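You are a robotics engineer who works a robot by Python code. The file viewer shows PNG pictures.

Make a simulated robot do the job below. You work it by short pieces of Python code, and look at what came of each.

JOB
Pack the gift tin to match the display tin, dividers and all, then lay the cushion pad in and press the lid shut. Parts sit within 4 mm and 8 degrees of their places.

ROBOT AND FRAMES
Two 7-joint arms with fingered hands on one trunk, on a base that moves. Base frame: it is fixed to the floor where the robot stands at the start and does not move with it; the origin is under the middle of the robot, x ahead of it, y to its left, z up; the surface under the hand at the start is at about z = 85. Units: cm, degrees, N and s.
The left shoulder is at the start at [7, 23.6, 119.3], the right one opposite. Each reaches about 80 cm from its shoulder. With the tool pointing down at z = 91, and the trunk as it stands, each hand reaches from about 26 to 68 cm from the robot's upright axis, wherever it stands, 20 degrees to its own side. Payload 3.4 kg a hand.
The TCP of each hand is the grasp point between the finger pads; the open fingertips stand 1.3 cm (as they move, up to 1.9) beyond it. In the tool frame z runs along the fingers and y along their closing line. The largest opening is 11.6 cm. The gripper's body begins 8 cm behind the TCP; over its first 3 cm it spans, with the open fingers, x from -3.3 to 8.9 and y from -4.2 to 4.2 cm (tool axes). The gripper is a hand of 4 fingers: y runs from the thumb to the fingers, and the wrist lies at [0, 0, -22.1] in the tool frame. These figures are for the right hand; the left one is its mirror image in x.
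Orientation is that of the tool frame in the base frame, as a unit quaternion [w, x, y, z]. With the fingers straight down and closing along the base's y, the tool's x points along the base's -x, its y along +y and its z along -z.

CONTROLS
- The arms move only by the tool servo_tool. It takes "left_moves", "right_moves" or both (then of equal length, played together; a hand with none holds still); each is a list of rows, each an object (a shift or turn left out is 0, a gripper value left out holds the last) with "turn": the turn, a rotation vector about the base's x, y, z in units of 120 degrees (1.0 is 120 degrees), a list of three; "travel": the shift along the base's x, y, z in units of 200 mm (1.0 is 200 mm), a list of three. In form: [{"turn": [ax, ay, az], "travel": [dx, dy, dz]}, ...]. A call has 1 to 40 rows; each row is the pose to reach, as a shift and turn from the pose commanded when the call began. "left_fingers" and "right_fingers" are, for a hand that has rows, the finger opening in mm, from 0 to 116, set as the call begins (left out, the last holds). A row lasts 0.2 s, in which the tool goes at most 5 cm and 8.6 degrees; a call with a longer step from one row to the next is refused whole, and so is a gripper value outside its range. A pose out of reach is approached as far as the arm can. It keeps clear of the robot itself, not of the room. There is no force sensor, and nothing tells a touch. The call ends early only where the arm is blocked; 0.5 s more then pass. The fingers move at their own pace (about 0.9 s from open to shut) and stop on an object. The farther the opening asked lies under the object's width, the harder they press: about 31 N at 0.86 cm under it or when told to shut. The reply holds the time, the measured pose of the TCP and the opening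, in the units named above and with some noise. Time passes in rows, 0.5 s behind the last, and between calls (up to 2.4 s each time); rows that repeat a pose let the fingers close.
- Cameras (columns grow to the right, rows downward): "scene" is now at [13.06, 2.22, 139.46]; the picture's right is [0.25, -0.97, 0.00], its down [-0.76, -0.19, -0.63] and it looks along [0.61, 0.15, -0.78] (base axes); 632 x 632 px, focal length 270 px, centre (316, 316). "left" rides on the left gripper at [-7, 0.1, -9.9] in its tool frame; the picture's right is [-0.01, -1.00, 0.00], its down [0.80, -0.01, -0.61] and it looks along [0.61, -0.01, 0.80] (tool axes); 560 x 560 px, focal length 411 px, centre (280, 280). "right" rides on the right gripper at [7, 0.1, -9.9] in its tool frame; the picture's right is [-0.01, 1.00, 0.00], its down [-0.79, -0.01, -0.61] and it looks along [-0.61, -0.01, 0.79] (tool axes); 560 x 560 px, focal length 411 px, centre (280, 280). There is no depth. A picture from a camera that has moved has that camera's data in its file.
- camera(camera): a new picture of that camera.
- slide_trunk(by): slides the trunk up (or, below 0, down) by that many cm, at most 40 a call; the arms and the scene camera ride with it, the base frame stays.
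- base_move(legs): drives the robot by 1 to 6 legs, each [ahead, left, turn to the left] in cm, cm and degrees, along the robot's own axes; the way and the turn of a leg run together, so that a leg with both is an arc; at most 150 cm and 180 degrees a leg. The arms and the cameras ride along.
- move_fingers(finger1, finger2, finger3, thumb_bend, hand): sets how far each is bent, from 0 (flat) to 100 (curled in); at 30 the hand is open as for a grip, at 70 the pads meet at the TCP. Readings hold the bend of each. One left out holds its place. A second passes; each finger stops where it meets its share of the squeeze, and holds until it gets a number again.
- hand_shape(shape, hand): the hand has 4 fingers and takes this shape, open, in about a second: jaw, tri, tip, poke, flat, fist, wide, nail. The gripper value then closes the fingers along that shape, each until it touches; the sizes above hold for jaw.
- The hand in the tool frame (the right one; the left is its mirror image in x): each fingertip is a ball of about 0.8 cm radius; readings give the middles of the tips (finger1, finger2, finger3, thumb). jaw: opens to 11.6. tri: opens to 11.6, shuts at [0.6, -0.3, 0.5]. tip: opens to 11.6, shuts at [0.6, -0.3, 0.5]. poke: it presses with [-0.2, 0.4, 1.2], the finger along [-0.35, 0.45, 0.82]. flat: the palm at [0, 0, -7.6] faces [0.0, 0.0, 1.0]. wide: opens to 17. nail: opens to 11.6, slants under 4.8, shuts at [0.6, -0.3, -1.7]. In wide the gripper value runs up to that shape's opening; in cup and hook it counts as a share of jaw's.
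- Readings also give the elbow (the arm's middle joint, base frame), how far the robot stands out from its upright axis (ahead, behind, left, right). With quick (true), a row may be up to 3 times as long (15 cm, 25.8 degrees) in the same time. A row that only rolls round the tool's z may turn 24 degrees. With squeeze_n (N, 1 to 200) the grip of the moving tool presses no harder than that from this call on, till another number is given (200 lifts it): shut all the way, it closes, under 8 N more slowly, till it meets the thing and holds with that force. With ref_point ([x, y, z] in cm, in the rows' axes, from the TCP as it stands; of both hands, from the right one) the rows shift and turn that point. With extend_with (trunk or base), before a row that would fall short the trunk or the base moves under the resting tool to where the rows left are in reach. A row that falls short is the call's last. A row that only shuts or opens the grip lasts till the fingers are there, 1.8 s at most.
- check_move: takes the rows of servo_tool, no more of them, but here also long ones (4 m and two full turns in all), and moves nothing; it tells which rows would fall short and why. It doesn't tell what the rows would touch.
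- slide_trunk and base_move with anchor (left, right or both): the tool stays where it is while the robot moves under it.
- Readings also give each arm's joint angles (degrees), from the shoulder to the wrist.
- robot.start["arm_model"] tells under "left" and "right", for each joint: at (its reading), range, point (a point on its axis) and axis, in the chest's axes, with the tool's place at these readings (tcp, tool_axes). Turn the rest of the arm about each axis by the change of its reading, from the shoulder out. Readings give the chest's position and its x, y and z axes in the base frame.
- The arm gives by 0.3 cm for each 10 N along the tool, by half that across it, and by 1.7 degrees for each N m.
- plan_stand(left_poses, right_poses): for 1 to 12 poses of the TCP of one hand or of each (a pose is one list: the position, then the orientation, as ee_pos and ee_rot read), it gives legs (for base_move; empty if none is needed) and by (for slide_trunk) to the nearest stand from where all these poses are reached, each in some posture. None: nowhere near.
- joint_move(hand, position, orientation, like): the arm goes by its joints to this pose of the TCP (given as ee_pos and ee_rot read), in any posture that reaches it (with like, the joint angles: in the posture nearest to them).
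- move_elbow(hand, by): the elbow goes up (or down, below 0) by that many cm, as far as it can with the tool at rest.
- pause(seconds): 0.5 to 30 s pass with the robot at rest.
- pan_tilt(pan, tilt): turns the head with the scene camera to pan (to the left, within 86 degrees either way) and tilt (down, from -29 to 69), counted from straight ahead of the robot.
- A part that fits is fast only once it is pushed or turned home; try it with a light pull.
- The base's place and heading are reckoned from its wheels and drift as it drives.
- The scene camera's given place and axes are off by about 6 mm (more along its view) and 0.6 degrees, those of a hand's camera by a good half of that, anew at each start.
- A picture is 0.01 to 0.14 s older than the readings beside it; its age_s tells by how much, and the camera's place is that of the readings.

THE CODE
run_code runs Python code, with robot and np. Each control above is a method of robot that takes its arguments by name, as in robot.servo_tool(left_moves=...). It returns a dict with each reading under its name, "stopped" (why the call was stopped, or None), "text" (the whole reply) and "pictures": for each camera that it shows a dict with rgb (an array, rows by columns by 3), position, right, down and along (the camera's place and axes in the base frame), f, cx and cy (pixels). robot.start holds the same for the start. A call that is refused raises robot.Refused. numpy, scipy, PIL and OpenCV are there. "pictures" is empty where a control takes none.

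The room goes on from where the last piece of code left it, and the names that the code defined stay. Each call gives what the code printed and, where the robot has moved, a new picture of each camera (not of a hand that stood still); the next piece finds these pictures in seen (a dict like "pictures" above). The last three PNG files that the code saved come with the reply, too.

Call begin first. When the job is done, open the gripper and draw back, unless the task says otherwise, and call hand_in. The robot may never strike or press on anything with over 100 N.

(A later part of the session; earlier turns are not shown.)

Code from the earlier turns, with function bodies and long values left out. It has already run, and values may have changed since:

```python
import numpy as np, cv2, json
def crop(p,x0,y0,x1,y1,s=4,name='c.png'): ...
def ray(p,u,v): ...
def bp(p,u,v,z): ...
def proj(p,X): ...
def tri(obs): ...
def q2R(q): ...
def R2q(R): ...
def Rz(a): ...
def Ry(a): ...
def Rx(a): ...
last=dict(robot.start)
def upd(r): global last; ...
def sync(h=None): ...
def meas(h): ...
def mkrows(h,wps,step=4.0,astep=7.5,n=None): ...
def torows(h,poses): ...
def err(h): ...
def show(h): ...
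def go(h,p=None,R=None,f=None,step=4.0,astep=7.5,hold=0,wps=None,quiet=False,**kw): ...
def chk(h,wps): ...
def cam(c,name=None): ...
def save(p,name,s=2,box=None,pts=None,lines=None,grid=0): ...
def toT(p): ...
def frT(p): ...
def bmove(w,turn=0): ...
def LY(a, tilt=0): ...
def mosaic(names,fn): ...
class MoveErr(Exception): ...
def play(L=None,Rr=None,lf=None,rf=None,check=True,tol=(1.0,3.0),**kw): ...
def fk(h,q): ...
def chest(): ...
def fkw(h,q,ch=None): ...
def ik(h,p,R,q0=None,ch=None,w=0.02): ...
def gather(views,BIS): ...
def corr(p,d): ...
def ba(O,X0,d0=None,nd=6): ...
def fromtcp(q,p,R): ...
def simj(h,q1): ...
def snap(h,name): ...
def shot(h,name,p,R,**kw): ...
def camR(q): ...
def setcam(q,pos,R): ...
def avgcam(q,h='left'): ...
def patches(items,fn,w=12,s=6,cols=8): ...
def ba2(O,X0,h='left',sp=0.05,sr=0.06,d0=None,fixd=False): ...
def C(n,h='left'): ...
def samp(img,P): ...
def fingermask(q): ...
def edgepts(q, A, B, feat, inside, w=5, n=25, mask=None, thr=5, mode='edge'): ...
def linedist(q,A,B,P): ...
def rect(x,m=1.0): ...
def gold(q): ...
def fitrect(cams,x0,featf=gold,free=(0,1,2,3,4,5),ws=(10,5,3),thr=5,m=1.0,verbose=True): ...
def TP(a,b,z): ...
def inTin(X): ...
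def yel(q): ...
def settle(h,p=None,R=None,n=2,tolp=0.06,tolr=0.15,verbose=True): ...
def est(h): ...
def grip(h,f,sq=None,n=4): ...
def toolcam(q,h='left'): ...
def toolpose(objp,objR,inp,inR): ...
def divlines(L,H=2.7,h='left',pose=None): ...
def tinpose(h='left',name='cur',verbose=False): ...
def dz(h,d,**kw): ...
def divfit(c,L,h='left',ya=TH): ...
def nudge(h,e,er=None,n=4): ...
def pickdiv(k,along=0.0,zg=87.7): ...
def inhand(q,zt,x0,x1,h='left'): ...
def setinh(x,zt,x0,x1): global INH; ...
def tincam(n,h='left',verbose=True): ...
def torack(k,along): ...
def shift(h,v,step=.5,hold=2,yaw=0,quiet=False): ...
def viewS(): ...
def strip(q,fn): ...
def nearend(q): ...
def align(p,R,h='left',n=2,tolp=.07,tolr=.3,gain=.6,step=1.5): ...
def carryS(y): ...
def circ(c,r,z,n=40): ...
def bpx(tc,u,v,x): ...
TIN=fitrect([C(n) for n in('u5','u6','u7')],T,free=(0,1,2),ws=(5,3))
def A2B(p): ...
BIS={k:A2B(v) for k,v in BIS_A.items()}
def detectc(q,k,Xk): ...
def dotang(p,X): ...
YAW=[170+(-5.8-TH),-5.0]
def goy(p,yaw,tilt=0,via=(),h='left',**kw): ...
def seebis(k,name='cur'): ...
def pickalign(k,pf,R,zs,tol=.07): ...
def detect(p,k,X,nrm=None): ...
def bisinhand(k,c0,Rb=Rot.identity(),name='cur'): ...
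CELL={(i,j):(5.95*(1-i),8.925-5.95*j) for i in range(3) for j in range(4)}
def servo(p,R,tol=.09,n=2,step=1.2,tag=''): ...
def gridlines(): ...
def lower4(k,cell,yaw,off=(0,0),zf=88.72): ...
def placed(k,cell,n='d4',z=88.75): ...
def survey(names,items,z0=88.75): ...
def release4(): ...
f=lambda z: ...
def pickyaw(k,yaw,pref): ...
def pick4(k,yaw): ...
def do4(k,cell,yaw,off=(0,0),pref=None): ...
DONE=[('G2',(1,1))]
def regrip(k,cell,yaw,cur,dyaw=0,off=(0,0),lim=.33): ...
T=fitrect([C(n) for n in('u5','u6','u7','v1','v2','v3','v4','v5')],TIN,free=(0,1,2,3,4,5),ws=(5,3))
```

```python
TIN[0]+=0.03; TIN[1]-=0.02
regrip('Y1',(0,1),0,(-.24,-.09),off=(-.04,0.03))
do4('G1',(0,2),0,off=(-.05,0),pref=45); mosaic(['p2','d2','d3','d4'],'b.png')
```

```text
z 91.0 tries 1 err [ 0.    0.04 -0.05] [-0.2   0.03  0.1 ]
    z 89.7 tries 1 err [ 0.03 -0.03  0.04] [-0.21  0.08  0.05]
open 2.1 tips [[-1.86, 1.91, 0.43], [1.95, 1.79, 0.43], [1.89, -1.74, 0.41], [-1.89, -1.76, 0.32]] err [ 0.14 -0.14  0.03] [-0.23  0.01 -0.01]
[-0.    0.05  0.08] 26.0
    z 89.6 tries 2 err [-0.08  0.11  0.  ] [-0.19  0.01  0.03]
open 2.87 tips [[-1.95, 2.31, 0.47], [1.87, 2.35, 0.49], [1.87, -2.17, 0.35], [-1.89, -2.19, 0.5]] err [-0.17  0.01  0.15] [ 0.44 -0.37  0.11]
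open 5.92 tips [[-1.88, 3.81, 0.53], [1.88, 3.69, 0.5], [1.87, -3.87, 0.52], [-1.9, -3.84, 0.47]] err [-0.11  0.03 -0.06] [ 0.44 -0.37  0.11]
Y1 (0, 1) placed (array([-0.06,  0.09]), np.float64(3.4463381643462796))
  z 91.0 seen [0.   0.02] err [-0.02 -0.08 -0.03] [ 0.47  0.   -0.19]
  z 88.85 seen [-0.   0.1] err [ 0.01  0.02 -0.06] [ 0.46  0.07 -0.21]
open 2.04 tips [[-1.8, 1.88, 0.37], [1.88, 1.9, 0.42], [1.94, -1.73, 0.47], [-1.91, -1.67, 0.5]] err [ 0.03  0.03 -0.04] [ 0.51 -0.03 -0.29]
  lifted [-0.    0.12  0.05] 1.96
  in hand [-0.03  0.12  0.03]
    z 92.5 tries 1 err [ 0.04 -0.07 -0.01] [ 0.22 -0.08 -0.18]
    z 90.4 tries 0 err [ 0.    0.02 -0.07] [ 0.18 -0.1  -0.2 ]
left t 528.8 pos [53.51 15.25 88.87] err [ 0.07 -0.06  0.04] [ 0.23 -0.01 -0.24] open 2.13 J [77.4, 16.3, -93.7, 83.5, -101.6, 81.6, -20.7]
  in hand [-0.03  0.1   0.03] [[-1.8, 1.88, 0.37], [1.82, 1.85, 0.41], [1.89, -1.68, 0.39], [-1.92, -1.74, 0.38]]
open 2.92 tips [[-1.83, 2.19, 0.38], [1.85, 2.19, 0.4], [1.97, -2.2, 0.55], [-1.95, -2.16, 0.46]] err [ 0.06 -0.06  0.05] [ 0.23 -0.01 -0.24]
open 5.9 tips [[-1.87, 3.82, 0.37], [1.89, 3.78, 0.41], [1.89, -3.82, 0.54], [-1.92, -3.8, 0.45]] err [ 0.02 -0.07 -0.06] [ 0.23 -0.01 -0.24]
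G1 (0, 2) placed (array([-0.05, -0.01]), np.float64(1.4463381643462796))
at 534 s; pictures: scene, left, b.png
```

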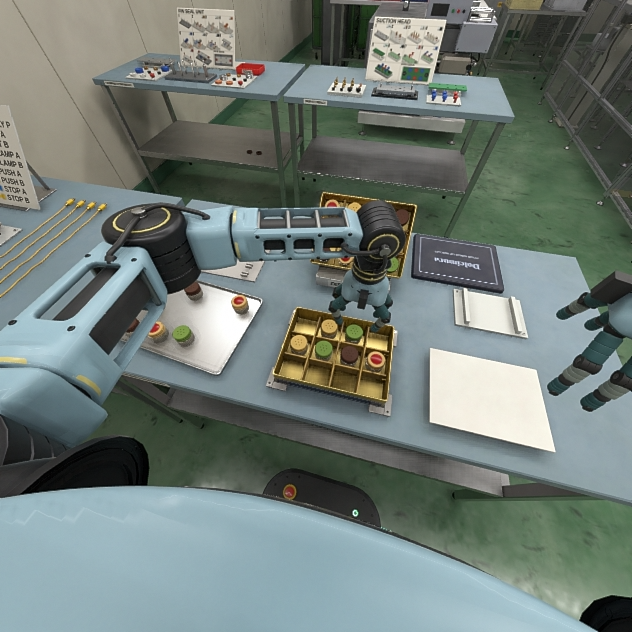

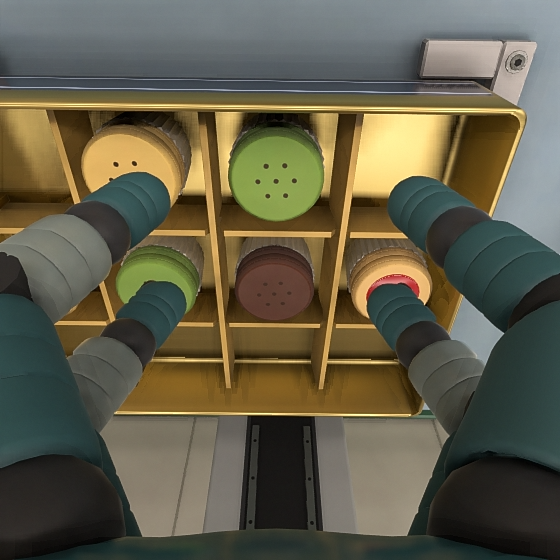

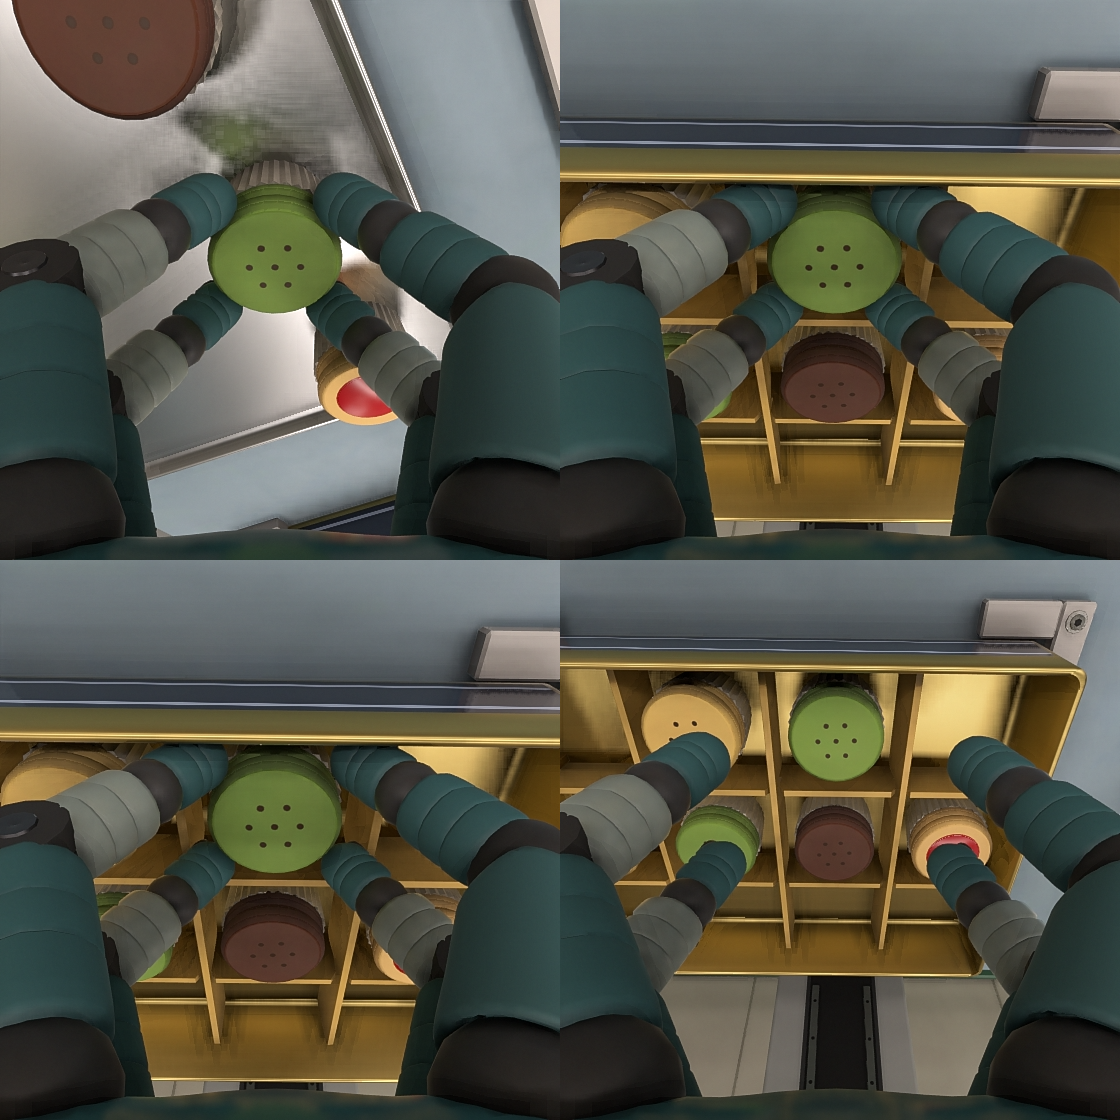

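```python
do4('R2',(2,1),0,off=(.1,0),pref=45); mosaic(['p2','d2','d3','d4'],'a.png')
do4('Y2',(2,2),0,off=(.1,0),pref=45); mosaic(['p2','d2','d3','d4'],'b.png')
```

```text
z 91.0 seen [0.07 0.03] err [-0.12  0.02 -0.03] [ 0.11 -0.04 -0.07]
  z 91.0 seen [0.05 0.02] err [0.04 0.   0.1 ] [ 0.04 -0.05 -0.07]
  z 88.85 seen [-0.08 -0.06] err [0.01 0.02 0.13] [ 0.13 -0.06 -0.04]
  z 88.85 seen [-0.   -0.01] err [0.06 0.07 0.05] [ 0.05 -0.06 -0.04]
open 1.9 tips [[-1.92, 1.74, 0.35], [1.86, 1.88, 0.38], [1.92, -1.78, 0.36], [-1.84, -1.54, 0.38]] err [0.09 0.   0.06] [ 0.04 -0.11 -0.1 ]
  lifted [0.06 0.06 0.05] 1.9
  in hand [0.02 0.06 0.03]
    z 92.5 tries 2 err [0.15 0.03 0.03] [0.04 0.36 0.02]
    z 90.4 tries 2 err [ 0.07 -0.13  0.01] [ 0.14 -0.1   0.11]
left t 561.1 pos [42.61 22.57 88.87] err [-0.   -0.22  0.04] [ 0.11 -0.12  0.11] open 1.87 J [71.1, 35.5, -92.2, 119.0, -110.1, 86.2, -4.3]
  in hand [0.01 0.07 0.03] [[-1.92, 1.74, 0.35], [1.86, 1.88, 0.38], [1.92, -1.78, 0.36], [-1.84, -1.54, 0.38]]
open 3.01 tips [[-1.91, 2.24, 0.28], [1.84, 2.34, 0.47], [1.86, -2.2, 0.39], [-1.88, -2.23, 0.4]] err [-0.   -0.18  0.06] [ 0.11 -0.12  0.11]
open 5.91 tips [[-1.91, 3.9, 0.44], [1.92, 3.77, 0.49], [1.95, -3.79, 0.4], [-1.82, -3.9, 0.49]] err [-0.06 -0.18  0.02] [-0.01 -0.23 -0.01]
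R2 (2, 1) placed (array([ 0.13, -0.15]), None)
  z 91.0 seen [-0.03  0.02] err [ 0.02 -0.17 -0.11] [ 0.07 -0.22 -0.38]
  z 91.0 seen [-0.05  0.05] err [0.02 0.01 0.12] [ 0.01 -0.13  0.25]
  z 88.85 seen [-0.08 -0.1 ] err [ 0.09 -0.12  0.14] [ 0.06 -0.16  0.24]
  z 88.85 seen [-0.05 -0.08] err [-0.04 -0.09  0.04] [-0.01 -0.15  0.17]
open 2.15 tips [[-1.85, 1.81, 0.56], [1.77, 2.02, 0.46], [1.85, -1.71, 0.41], [-1.78, -1.73, 0.43]] err [-0.04 -0.12  0.07] [ 0.05 -0.11  0.07]
  lifted [-0.    0.07  0.05] 2.15
  in hand [-0.03  0.05  0.03]
    z 92.5 tries 1 err [0.02 0.   0.  ] [-0.03  0.14 -0.01]
    z 90.4 tries 0 err [ 0.07  0.04 -0.01] [ 0.05 -0.28  0.04]
left t 589.5 pos [41.81 16.79 88.94] err [ 0.02 -0.12  0.11] [ 0.09 -0.35 -0.01] open 2.11 J [67.5, 23.2, -89.9, 110.5, -112.9, 89.1, -1.5]
  in hand [-0.05  0.05  0.03] [[-1.85, 1.81, 0.56], [1.86, 1.91, 0.42], [1.91, -1.66, 0.45], [-1.81, -1.69, 0.38]]
open 2.94 tips [[-1.87, 2.27, 0.54], [1.89, 2.31, 0.4], [1.9, -2.3, 0.53], [-1.91, -2.21, 0.37]] err [ 0.02 -0.12  0.12] [ 0.09 -0.35 -0.01]
open 5.9 tips [[-1.91, 3.69, 0.38], [1.9, 3.7, 0.39], [1.92, -3.86, 0.54], [-1.91, -3.81, 0.44]] err [-0.03 -0.27  0.18] [ 0.09 -0.35 -0.01]
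Y2 (2, 2) placed (array([ 0.09, -0.14]), np.float64(3.4463381643462796))
at 595 s; pictures: scene, left, a.png, b.png
```

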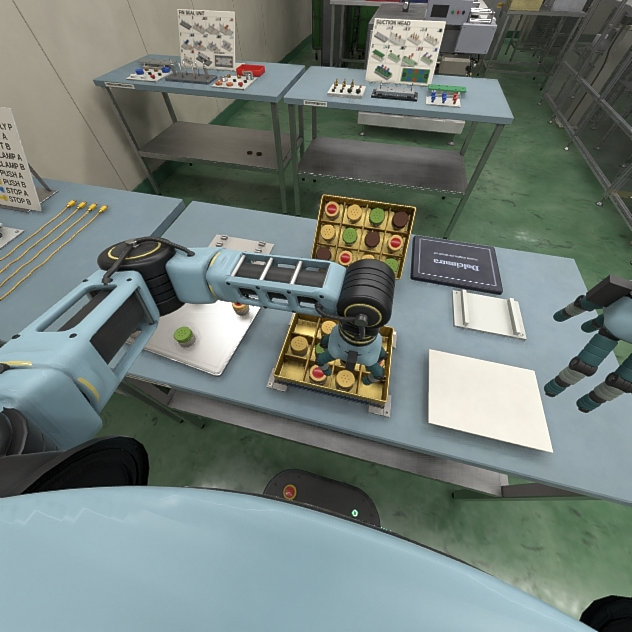

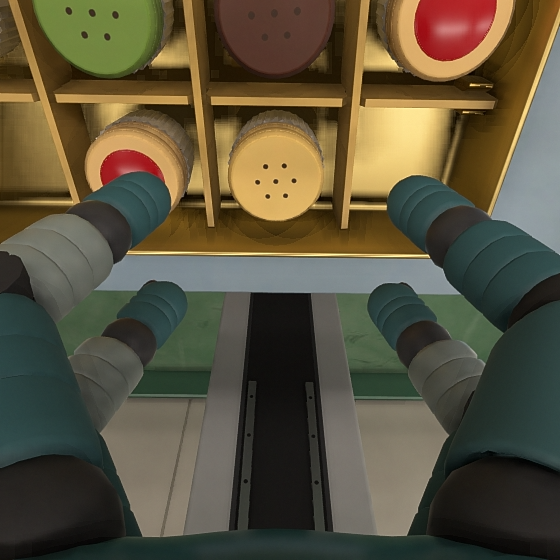

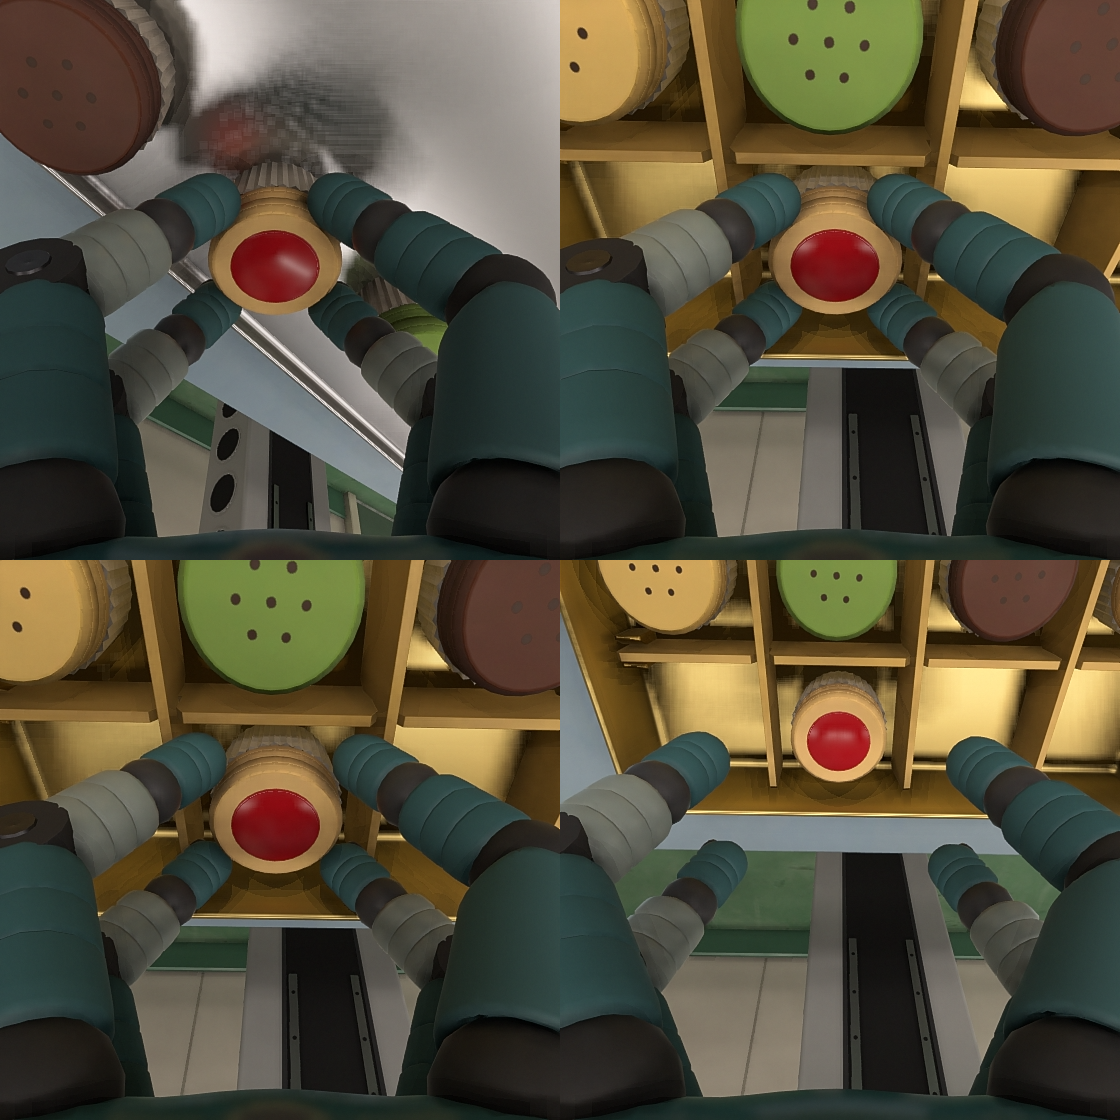

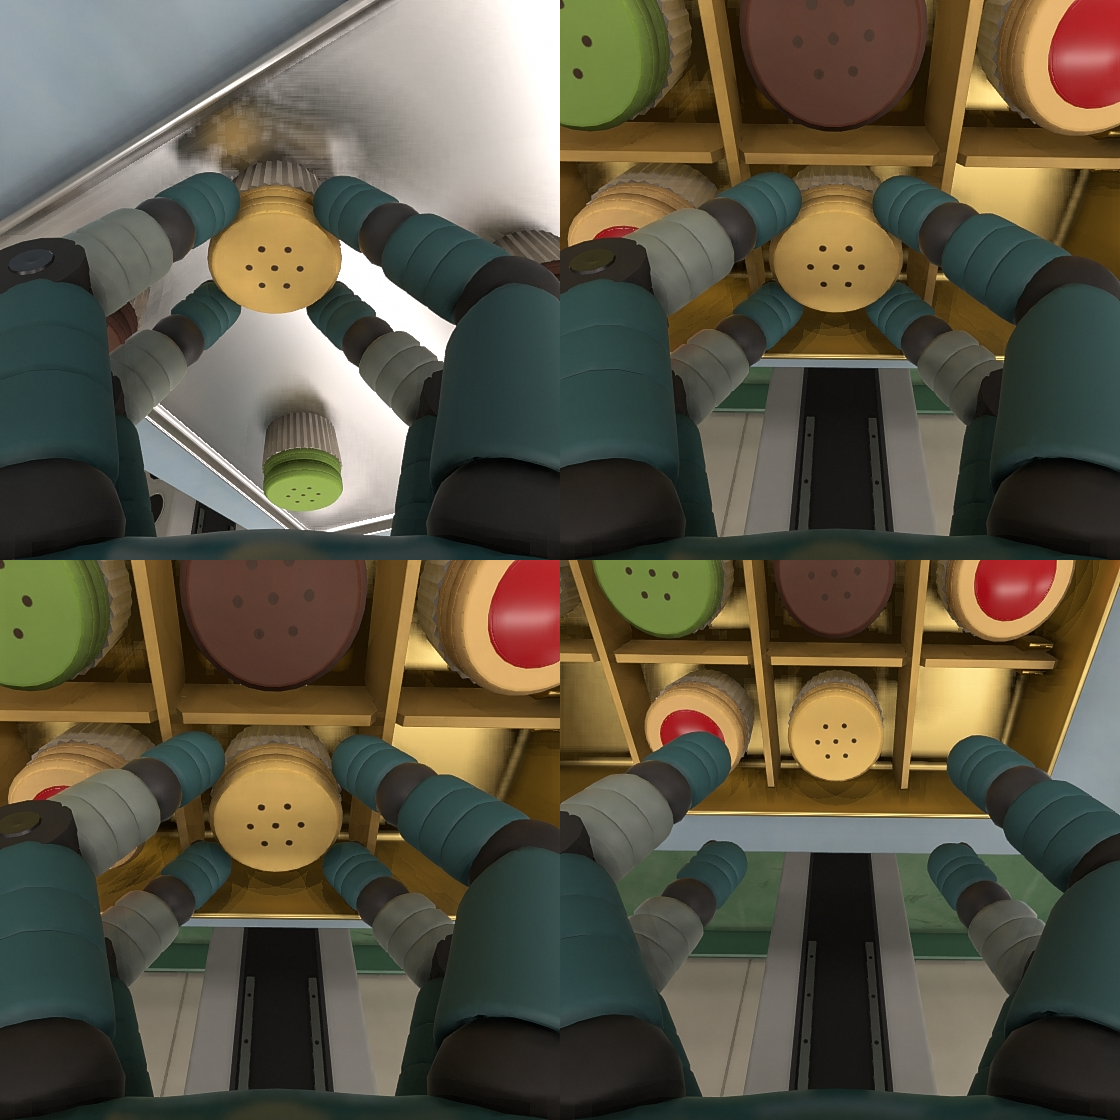

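```python
TB=-25.; PP=np.array([1.9,0,0.45])
def ptcp(pin,yaw): return np.array(pin,float)-LY(yaw,TB).apply(PP)
CY={(0,0):45,(0,3):-45,(2,0):135,(2,3):-135}
for c,yw in CY.items():
    for z in(88.35,95): print(c,z,[np.round(a,1) for a in ik('left',ptcp(TP(*CELL[c],z),yw),LY(yw,TB),q0=[80,30,-93,105,-100,85,yw-10])])
def fingers(**kw):
    r=upd(robot.move_fingers(hand='left',**kw)); print('  bend',last['left_bend'],'tips',last['left_fingertips']); return r
k='R1'; yw=45
goy(ptcp(np.r_[BIS[k][:2],96],yw),yw,TB,step=3.5,hold=1)
fingers(finger1=0,thumb_bend=0,finger2=53,finger3=53); fingers(finger2=53,finger3=53)
pickalign(k,lambda z:ptcp(np.r_[BIS[k][:2],z],yw),LY(yw,TB),[91.0])
```

```text
(0, 0) 88.35 [array([  88.5,   29.8, -112. ,  103.7, -118.3,   82.3,   37.1]), np.float64(0.0), np.float64(32.7), array([ 43.1,  50. , 121.3])]
(0, 0) 95 [array([  99.4,   31.3, -112.1,  108.3, -108.8,   85. ,   35.6]), np.float64(0.0), np.float64(30.0), array([ 42.8,  50.7, 126. ])]
(0, 3) 88.35 [array([  75.9,   19.5,  -97.6,   94.8, -120.4,   58.8,  -50.5]), np.float64(0.0), np.float64(42.5), array([ 43.2,  45.1, 116.1])]
(0, 3) 95 [array([  85.1,   20.9,  -96.2,   99.4, -111.8,   62.8,  -50. ]), np.float64(0.0), np.float64(43.9), array([ 43.9,  45.6, 120.4])]
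(2, 0) 88.35 [array([  90.2,   29.8, -114.1,  105.7,  -83.3,   88.1,  120.3]), np.float64(0.0), np.float64(26.9), array([ 43.1,  50. , 121.9])]
(2, 0) 95 [array([ 103. ,   30.5, -115.9,  110.3,  -72.6,   89.6,  119.9]), np.float64(0.0), np.float64(25.4), array([ 42.7,  50.4, 127.4])]
(2, 3) 88.35 [array([  70.5,   20.4,  -92. ,   96.8,  -87.3,   70.3, -151.2]), np.float64(0.0), np.float64(20.8), array([ 42.5,  45.6, 114. ])]
(2, 3) 95 [array([  78.1,   21.6,  -89.1,  101.4,  -80.6,   74.4, -147.3]), np.float64(0.0), np.float64(24.7), array([ 43.4,  46.1, 117.6])]
left t 598.2 pos [60.41 45.74 97.2 ] err [ 0.    0.03 -0.01] [0.11 0.02 0.23] open 5.89 J [73.4, 64.3, -80.8, 113.7, -124.0, 90.1, 5.8]
  bend [42.0, 53.0, 53.0, 38.0] tips [[-1.98, 4.89, 0.46], [1.91, 3.35, 0.48], [1.95, -3.37, 0.5], [-1.88, -5.81, 0.3]]
  bend [32.0, 53.0, 53.0, 34.0] tips [[-1.91, 6.28, 0.15], [1.91, 3.35, 0.48], [1.95, -3.37, 0.5], [-1.9, -7.27, -0.15]]
  z 91.0 seen [ 0.14 -0.05] err [-0.13 -0.11  0.02] [0.1  0.02 0.23]
  z 91.0 seen [0.09 0.02] err [-0.05  0.    0.12] [0.15 0.01 0.26]
at 604 s; pictures: scene, left
```

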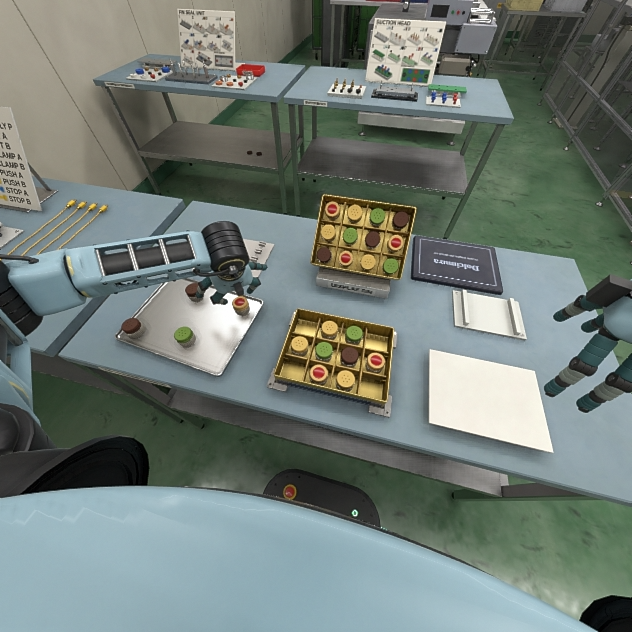

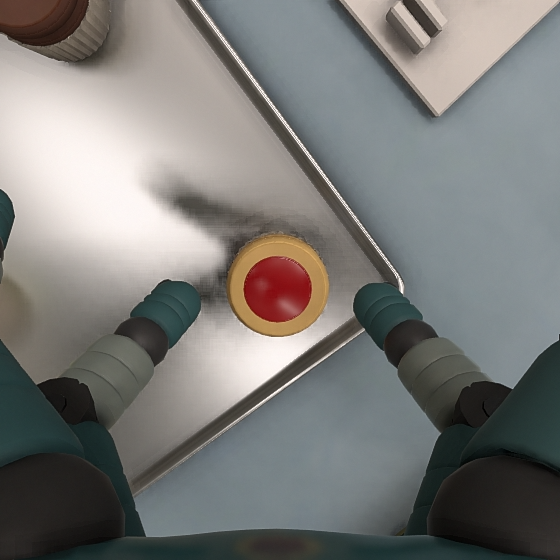

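```python
print(last['left_bend'],last['left_fingertips'])
for i in range(3):
    if max(last['left_bend'][0],last['left_bend'][3])>3: fingers(finger1=0,thumb_bend=0)
pickalign(k,lambda z:ptcp(np.r_[BIS[k][:2],z],yw),LY(yw,TB),[88.33]); snap('left','p1')
fingers(finger2=58.5,finger3=58.5); fingers(finger2=58.5,finger3=58.5); snap('left','p2')
mosaic(['p1','p2'],'a.png')
```

```text
[18.0, 53.0, 53.0, 2.0] [[-1.88, 7.75, -0.32], [1.91, 3.35, 0.48], [1.95, -3.37, 0.5], [-1.85, -8.91, -1.04]]
  bend [14.0, 53.0, 53.0, 7.0] tips [[-1.83, 8.12, -0.48], [1.91, 3.35, 0.48], [1.95, -3.37, 0.5], [-1.86, -9.14, -1.11]]
  bend [10.0, 53.0, 53.0, 7.0] tips [[-1.86, 8.46, -0.58], [1.91, 3.35, 0.48], [1.95, -3.37, 0.5], [-1.86, -9.14, -1.11]]
  bend [1.0, 53.0, 53.0, 7.0] tips [[-1.87, 9.14, -1.12], [1.91, 3.35, 0.48], [1.95, -3.37, 0.5], [-1.86, -9.14, -1.11]]
  z 88.33 seen [0.2  0.04] err [-0.02 -0.09  0.08] [ 0.16 -0.04  0.22]
  bend [0.0, 56.0, 57.0, 7.0] tips [[-1.93, 9.15, -1.12], [1.91, 2.81, 0.54], [1.81, -2.73, 0.48], [-1.86, -9.14, -1.11]]
  bend [0.0, 57.0, 57.0, 7.0] tips [[-1.93, 9.15, -1.12], [1.87, 2.73, 0.39], [1.81, -2.73, 0.48], [-1.86, -9.14, -1.11]]
at 611 s; pictures: scene, left, a.png
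```

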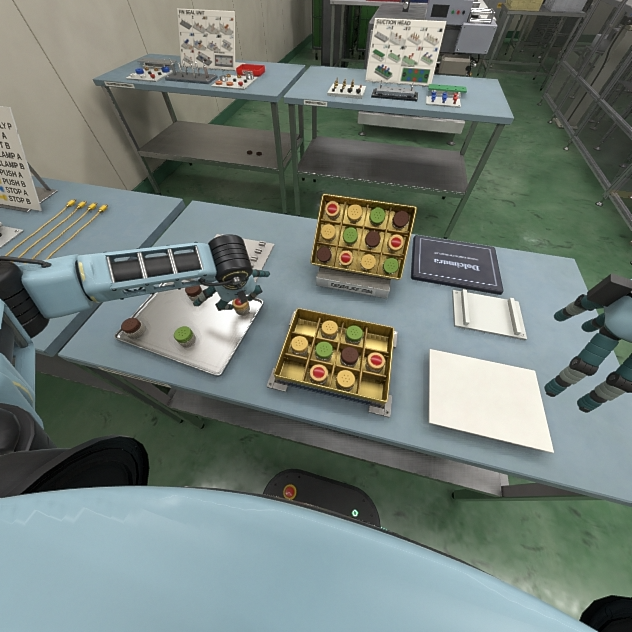

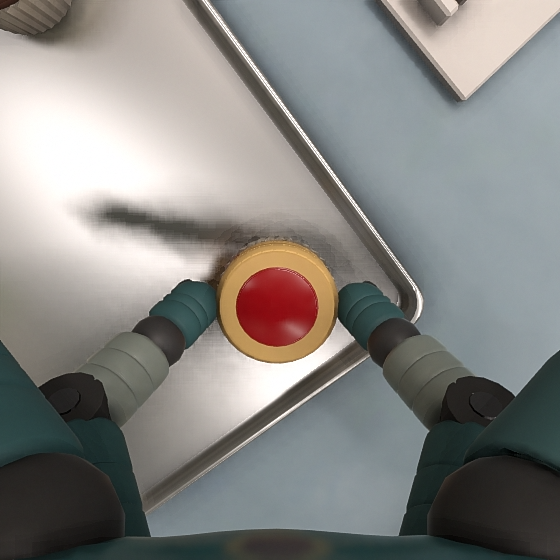

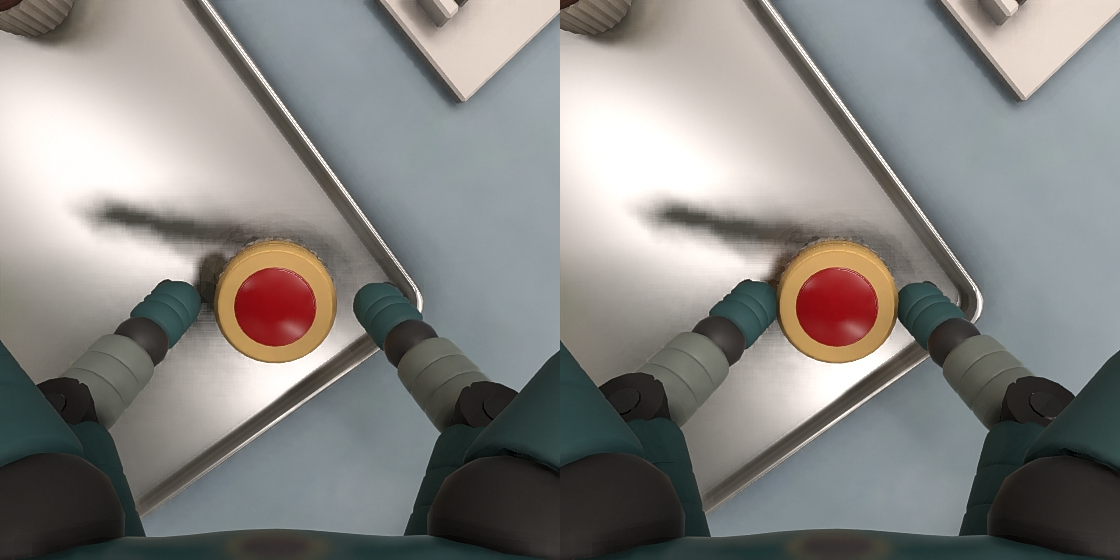

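```python
RB=Ry(-TB); C2=PP-RB.apply([0,0,1])*0.45; print(C2, LY(yw,TB).apply(RB.apply([0,0,1])))
print(bisinhand(k,C2,RB)-C2)
fingers(finger2=62,finger3=62); print(bisinhand(k,C2,RB)-C2)
dz('left',0.7,step=.3,hold=2); print(bisinhand(k,C2,RB,name='p3')-C2,last['left_fingertips'])
mosaic(['p2','p3'],'a.png')
```

```text
[1.71 0.   0.04] [-0. -0. -1.]
[-0.12 -0.02  0.05]
  bend [0.0, 57.0, 57.0, 7.0] tips [[-1.93, 9.15, -1.12], [1.93, 2.68, 0.52], [1.81, -2.73, 0.48], [-1.86, -9.14, -1.11]]
[-0.13  0.01  0.06]
left t 613.1 pos [60.53 45.55 90.38] err [ 0.12 -0.16  0.14] [0.11 0.02 0.23] open 16.91 J [68.6, 61.6, -86.8, 109.0, -130.3, 81.8, 9.4]
[-0.15  0.    0.07] [[-1.93, 9.15, -1.12], [1.93, 2.68, 0.52], [1.81, -2.73, 0.48], [-1.86, -9.14, -1.11]]
at 613 s; pictures: scene, left, a.png
```

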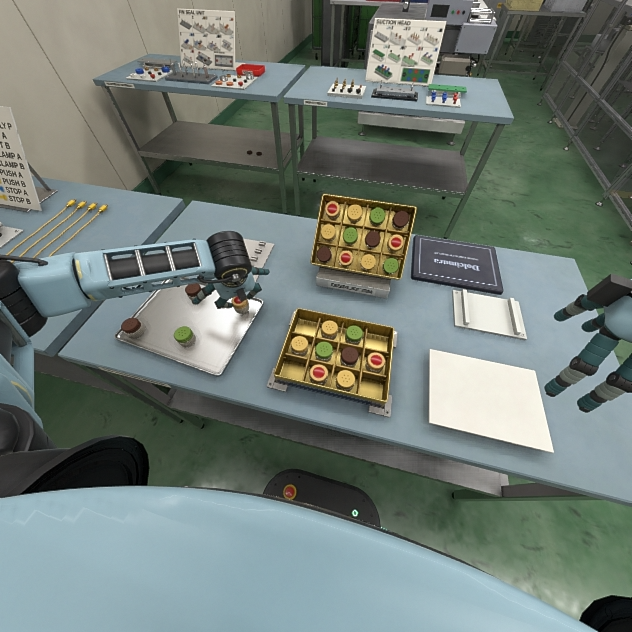

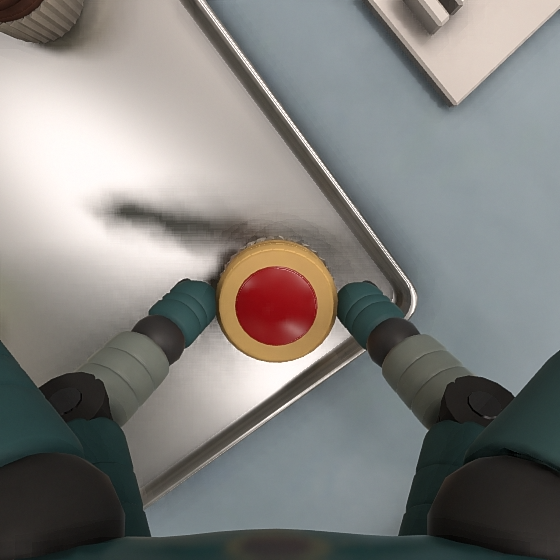

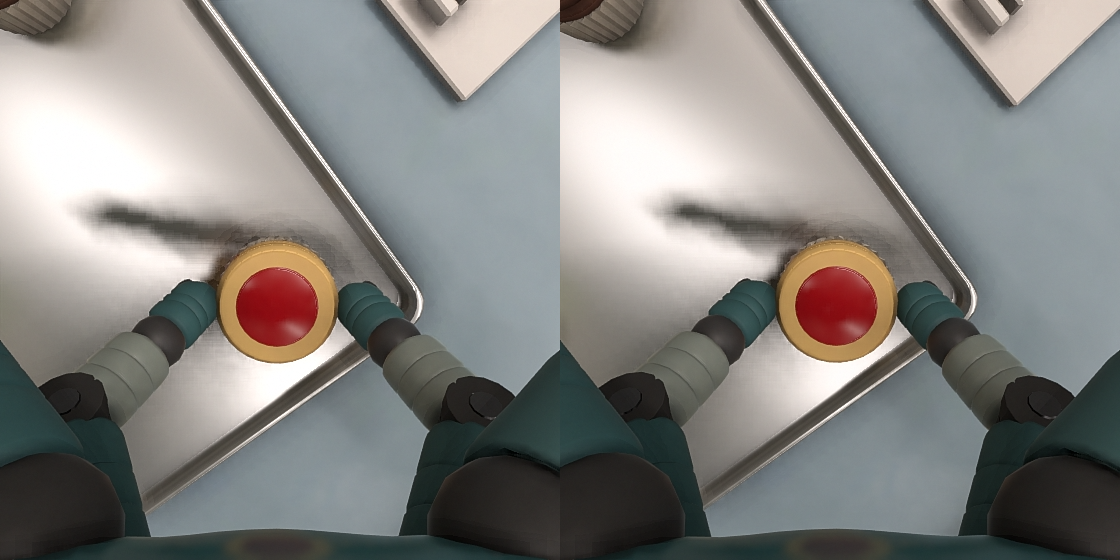

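```python
go('left',squeeze_n=7,quiet=True); fingers(finger2=62,finger3=62); print(bisinhand(k,C2,RB)-C2)
dz('left',6,step=1.5,hold=1); o=bisinhand(k,C2,RB); print(o-C2)
def ctcp(cell,z,yaw,o,off=.08):
    x,y=CELL[cell]; return TP(x-np.sign(x)*off,y-np.sign(y)*off,z)-LY(yaw,TB).apply(o)
cell=(0,0)
goy(ctcp(cell,95,yw,o),yw,TB,step=2.5,hold=2); o=bisinhand(k,C2,RB); print(o-C2)
servo(ctcp(cell,93.5,yw,o),LY(yw,TB)); snap('left','d1')
save(C('d1'),'a.png',2,lines=gridlines())
```

```text
bend [0.0, 57.0, 57.0, 7.0] tips [[-1.93, 9.15, -1.12], [1.93, 2.68, 0.52], [1.97, -2.61, 0.6], [-1.86, -9.14, -1.11]]
[-0.18  0.05  0.08]
left t 615.6 pos [60.54 45.81 96.35] err [0.13 0.1  0.11] [ 0.06 -0.12  0.09] open 16.91 J [73.6, 64.2, -82.3, 113.2, -124.4, 88.6, 6.1]
[-0.18  0.05  0.08]
left t 618.7 pos [56.24 28.07 95.7 ] err [ 0.17  0.14 -0.06] [-0.19  0.06 -0.19] open 16.91 J [73.6, 34.1, -84.6, 108.9, -126.3, 102.6, 27.4]
[-0.19  0.05  0.09]
    z 94.26 tries 2 err [-0.02 -0.1  -0.11] [0.36 0.02 0.32]
at 621 s; pictures: scene, left, a.png
```

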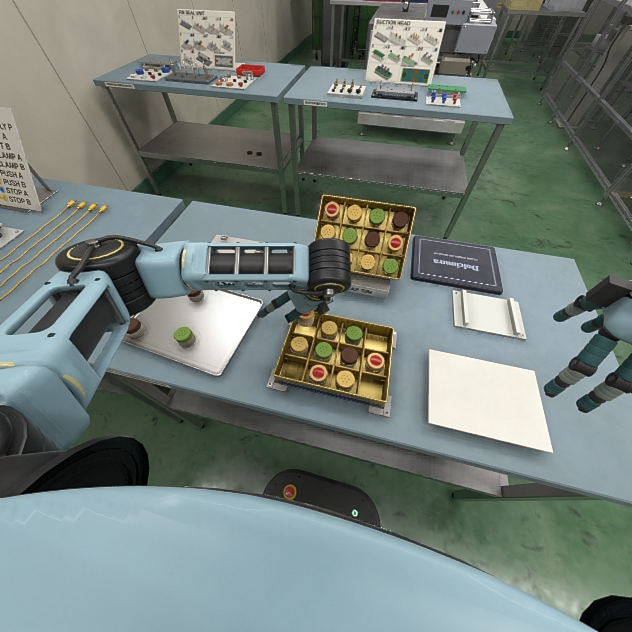

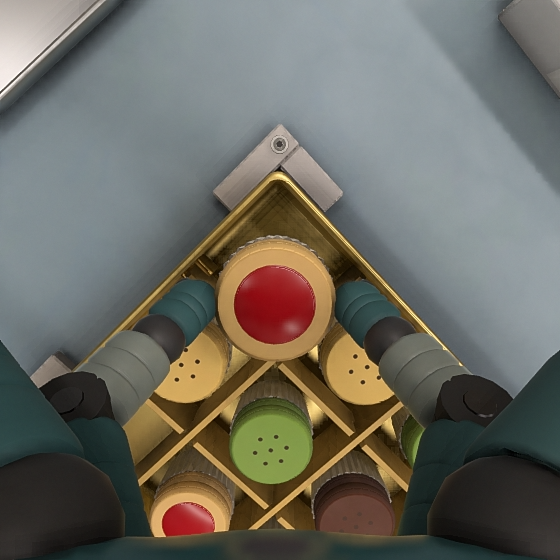

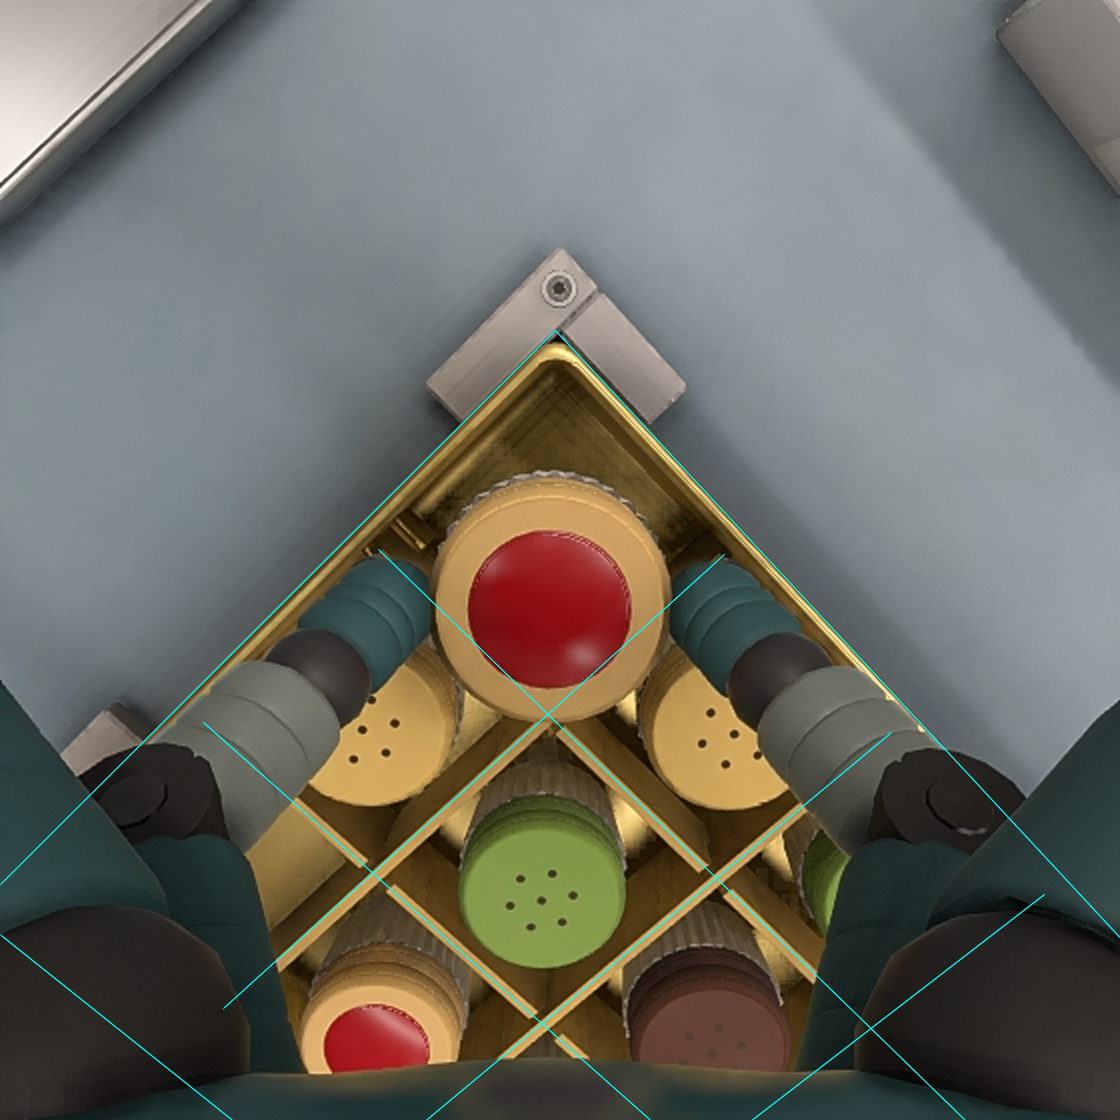

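```python
def lower2(k,cell,yw,off=None):
    o=bisinhand(k,C2,RB); d=RB.inv().apply(o-C2); print('  in hand',d)
    if np.abs(d).max()>.4: raise MoveErr('in hand')
    off=float(np.clip(0.1+0.6*d[0],-.05,.15)) if off is None else off
    R=LY(yw,TB); servo(ctcp(cell,92,yw,o,off),R,step=.8); servo(ctcp(cell,90.4,yw,o,off),R,step=.6); snap('left','d1')
    go('left',ctcp(cell,88.75,yw,o,off),R,step=.35,hold=2); print('  in hand',RB.inv().apply(bisinhand(k,C2,RB,name='d2')-C2),last['left_fingertips'])
    print('  ',placed(k,cell,'d2',88.76))
lower2(k,cell,yw)
save(C('d2'),'a.png',3,(100,130,460,450),lines=gridlines())
```

```text
in hand [-0.21  0.05  0.  ]
    z 92.76 tries 1 err [ 0.08  0.03 -0.01] [-0.17  0.07 -0.15]
    z 91.16 tries 0 err [ 0.    0.03 -0.08] [ 0.03  0.06 -0.24]
left t 625.1 pos [56.29 28.15 89.56] err [0.11 0.14 0.05] [-0.1   0.09 -0.06] open 16.91 J [68.4, 32.8, -89.2, 104.2, -132.3, 95.8, 28.3]
  in hand [-0.17  0.05  0.  ] [[-1.93, 9.15, -1.12], [1.93, 2.68, 0.52], [1.97, -2.61, 0.6], [-1.86, -9.14, -1.11]]
   (array([0.08, 0.06]), None)
at 625 s; pictures: scene, left, a.png
```

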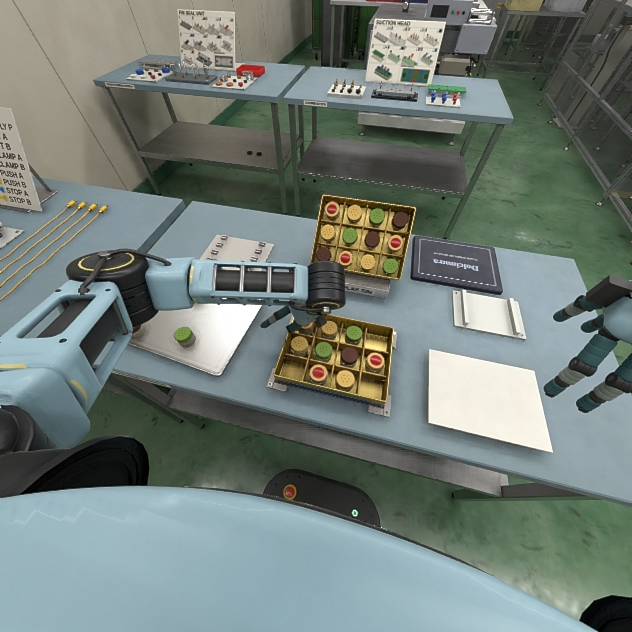

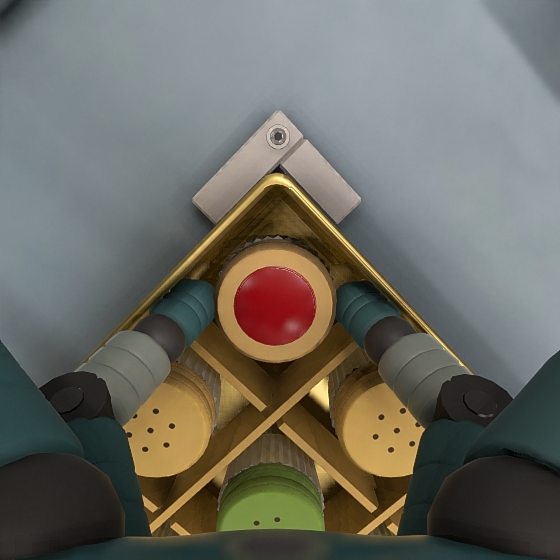

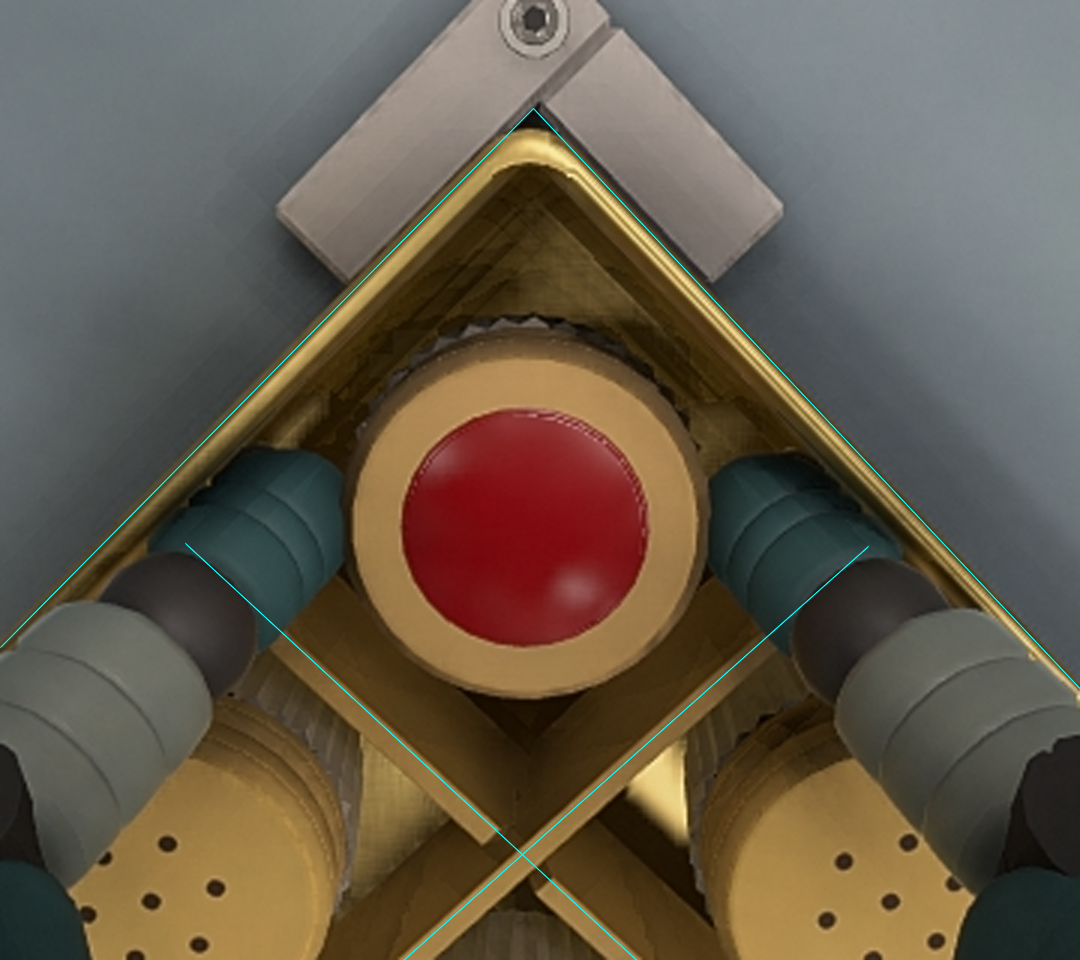

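```python
def release2(k,cell):
    fingers(finger2=55.2,finger3=55.2); snap('left','d3'); print(placed(k,cell,'d3',88.76))
    dz('left',1.0,step=.33,quiet=True); dz('left',5,step=1.5,hold=1,quiet=True); snap('left','d4'); print(k,cell,'placed',placed(k,cell,'d4',88.76)); DONE.append((k,cell))
release2(k,cell); mosaic(['d3','d4'],'a.png')
```

```text
bend [0.0, 56.0, 56.0, 7.0] tips [[-1.93, 9.15, -1.12], [1.87, 2.87, 0.44], [1.93, -2.77, 0.51], [-1.86, -9.14, -1.11]]
(array([0.15, 0.06]), None)
R1 (0, 0) placed (array([0.24, 0.08]), None)
at 629 s; pictures: scene, left, a.png
```

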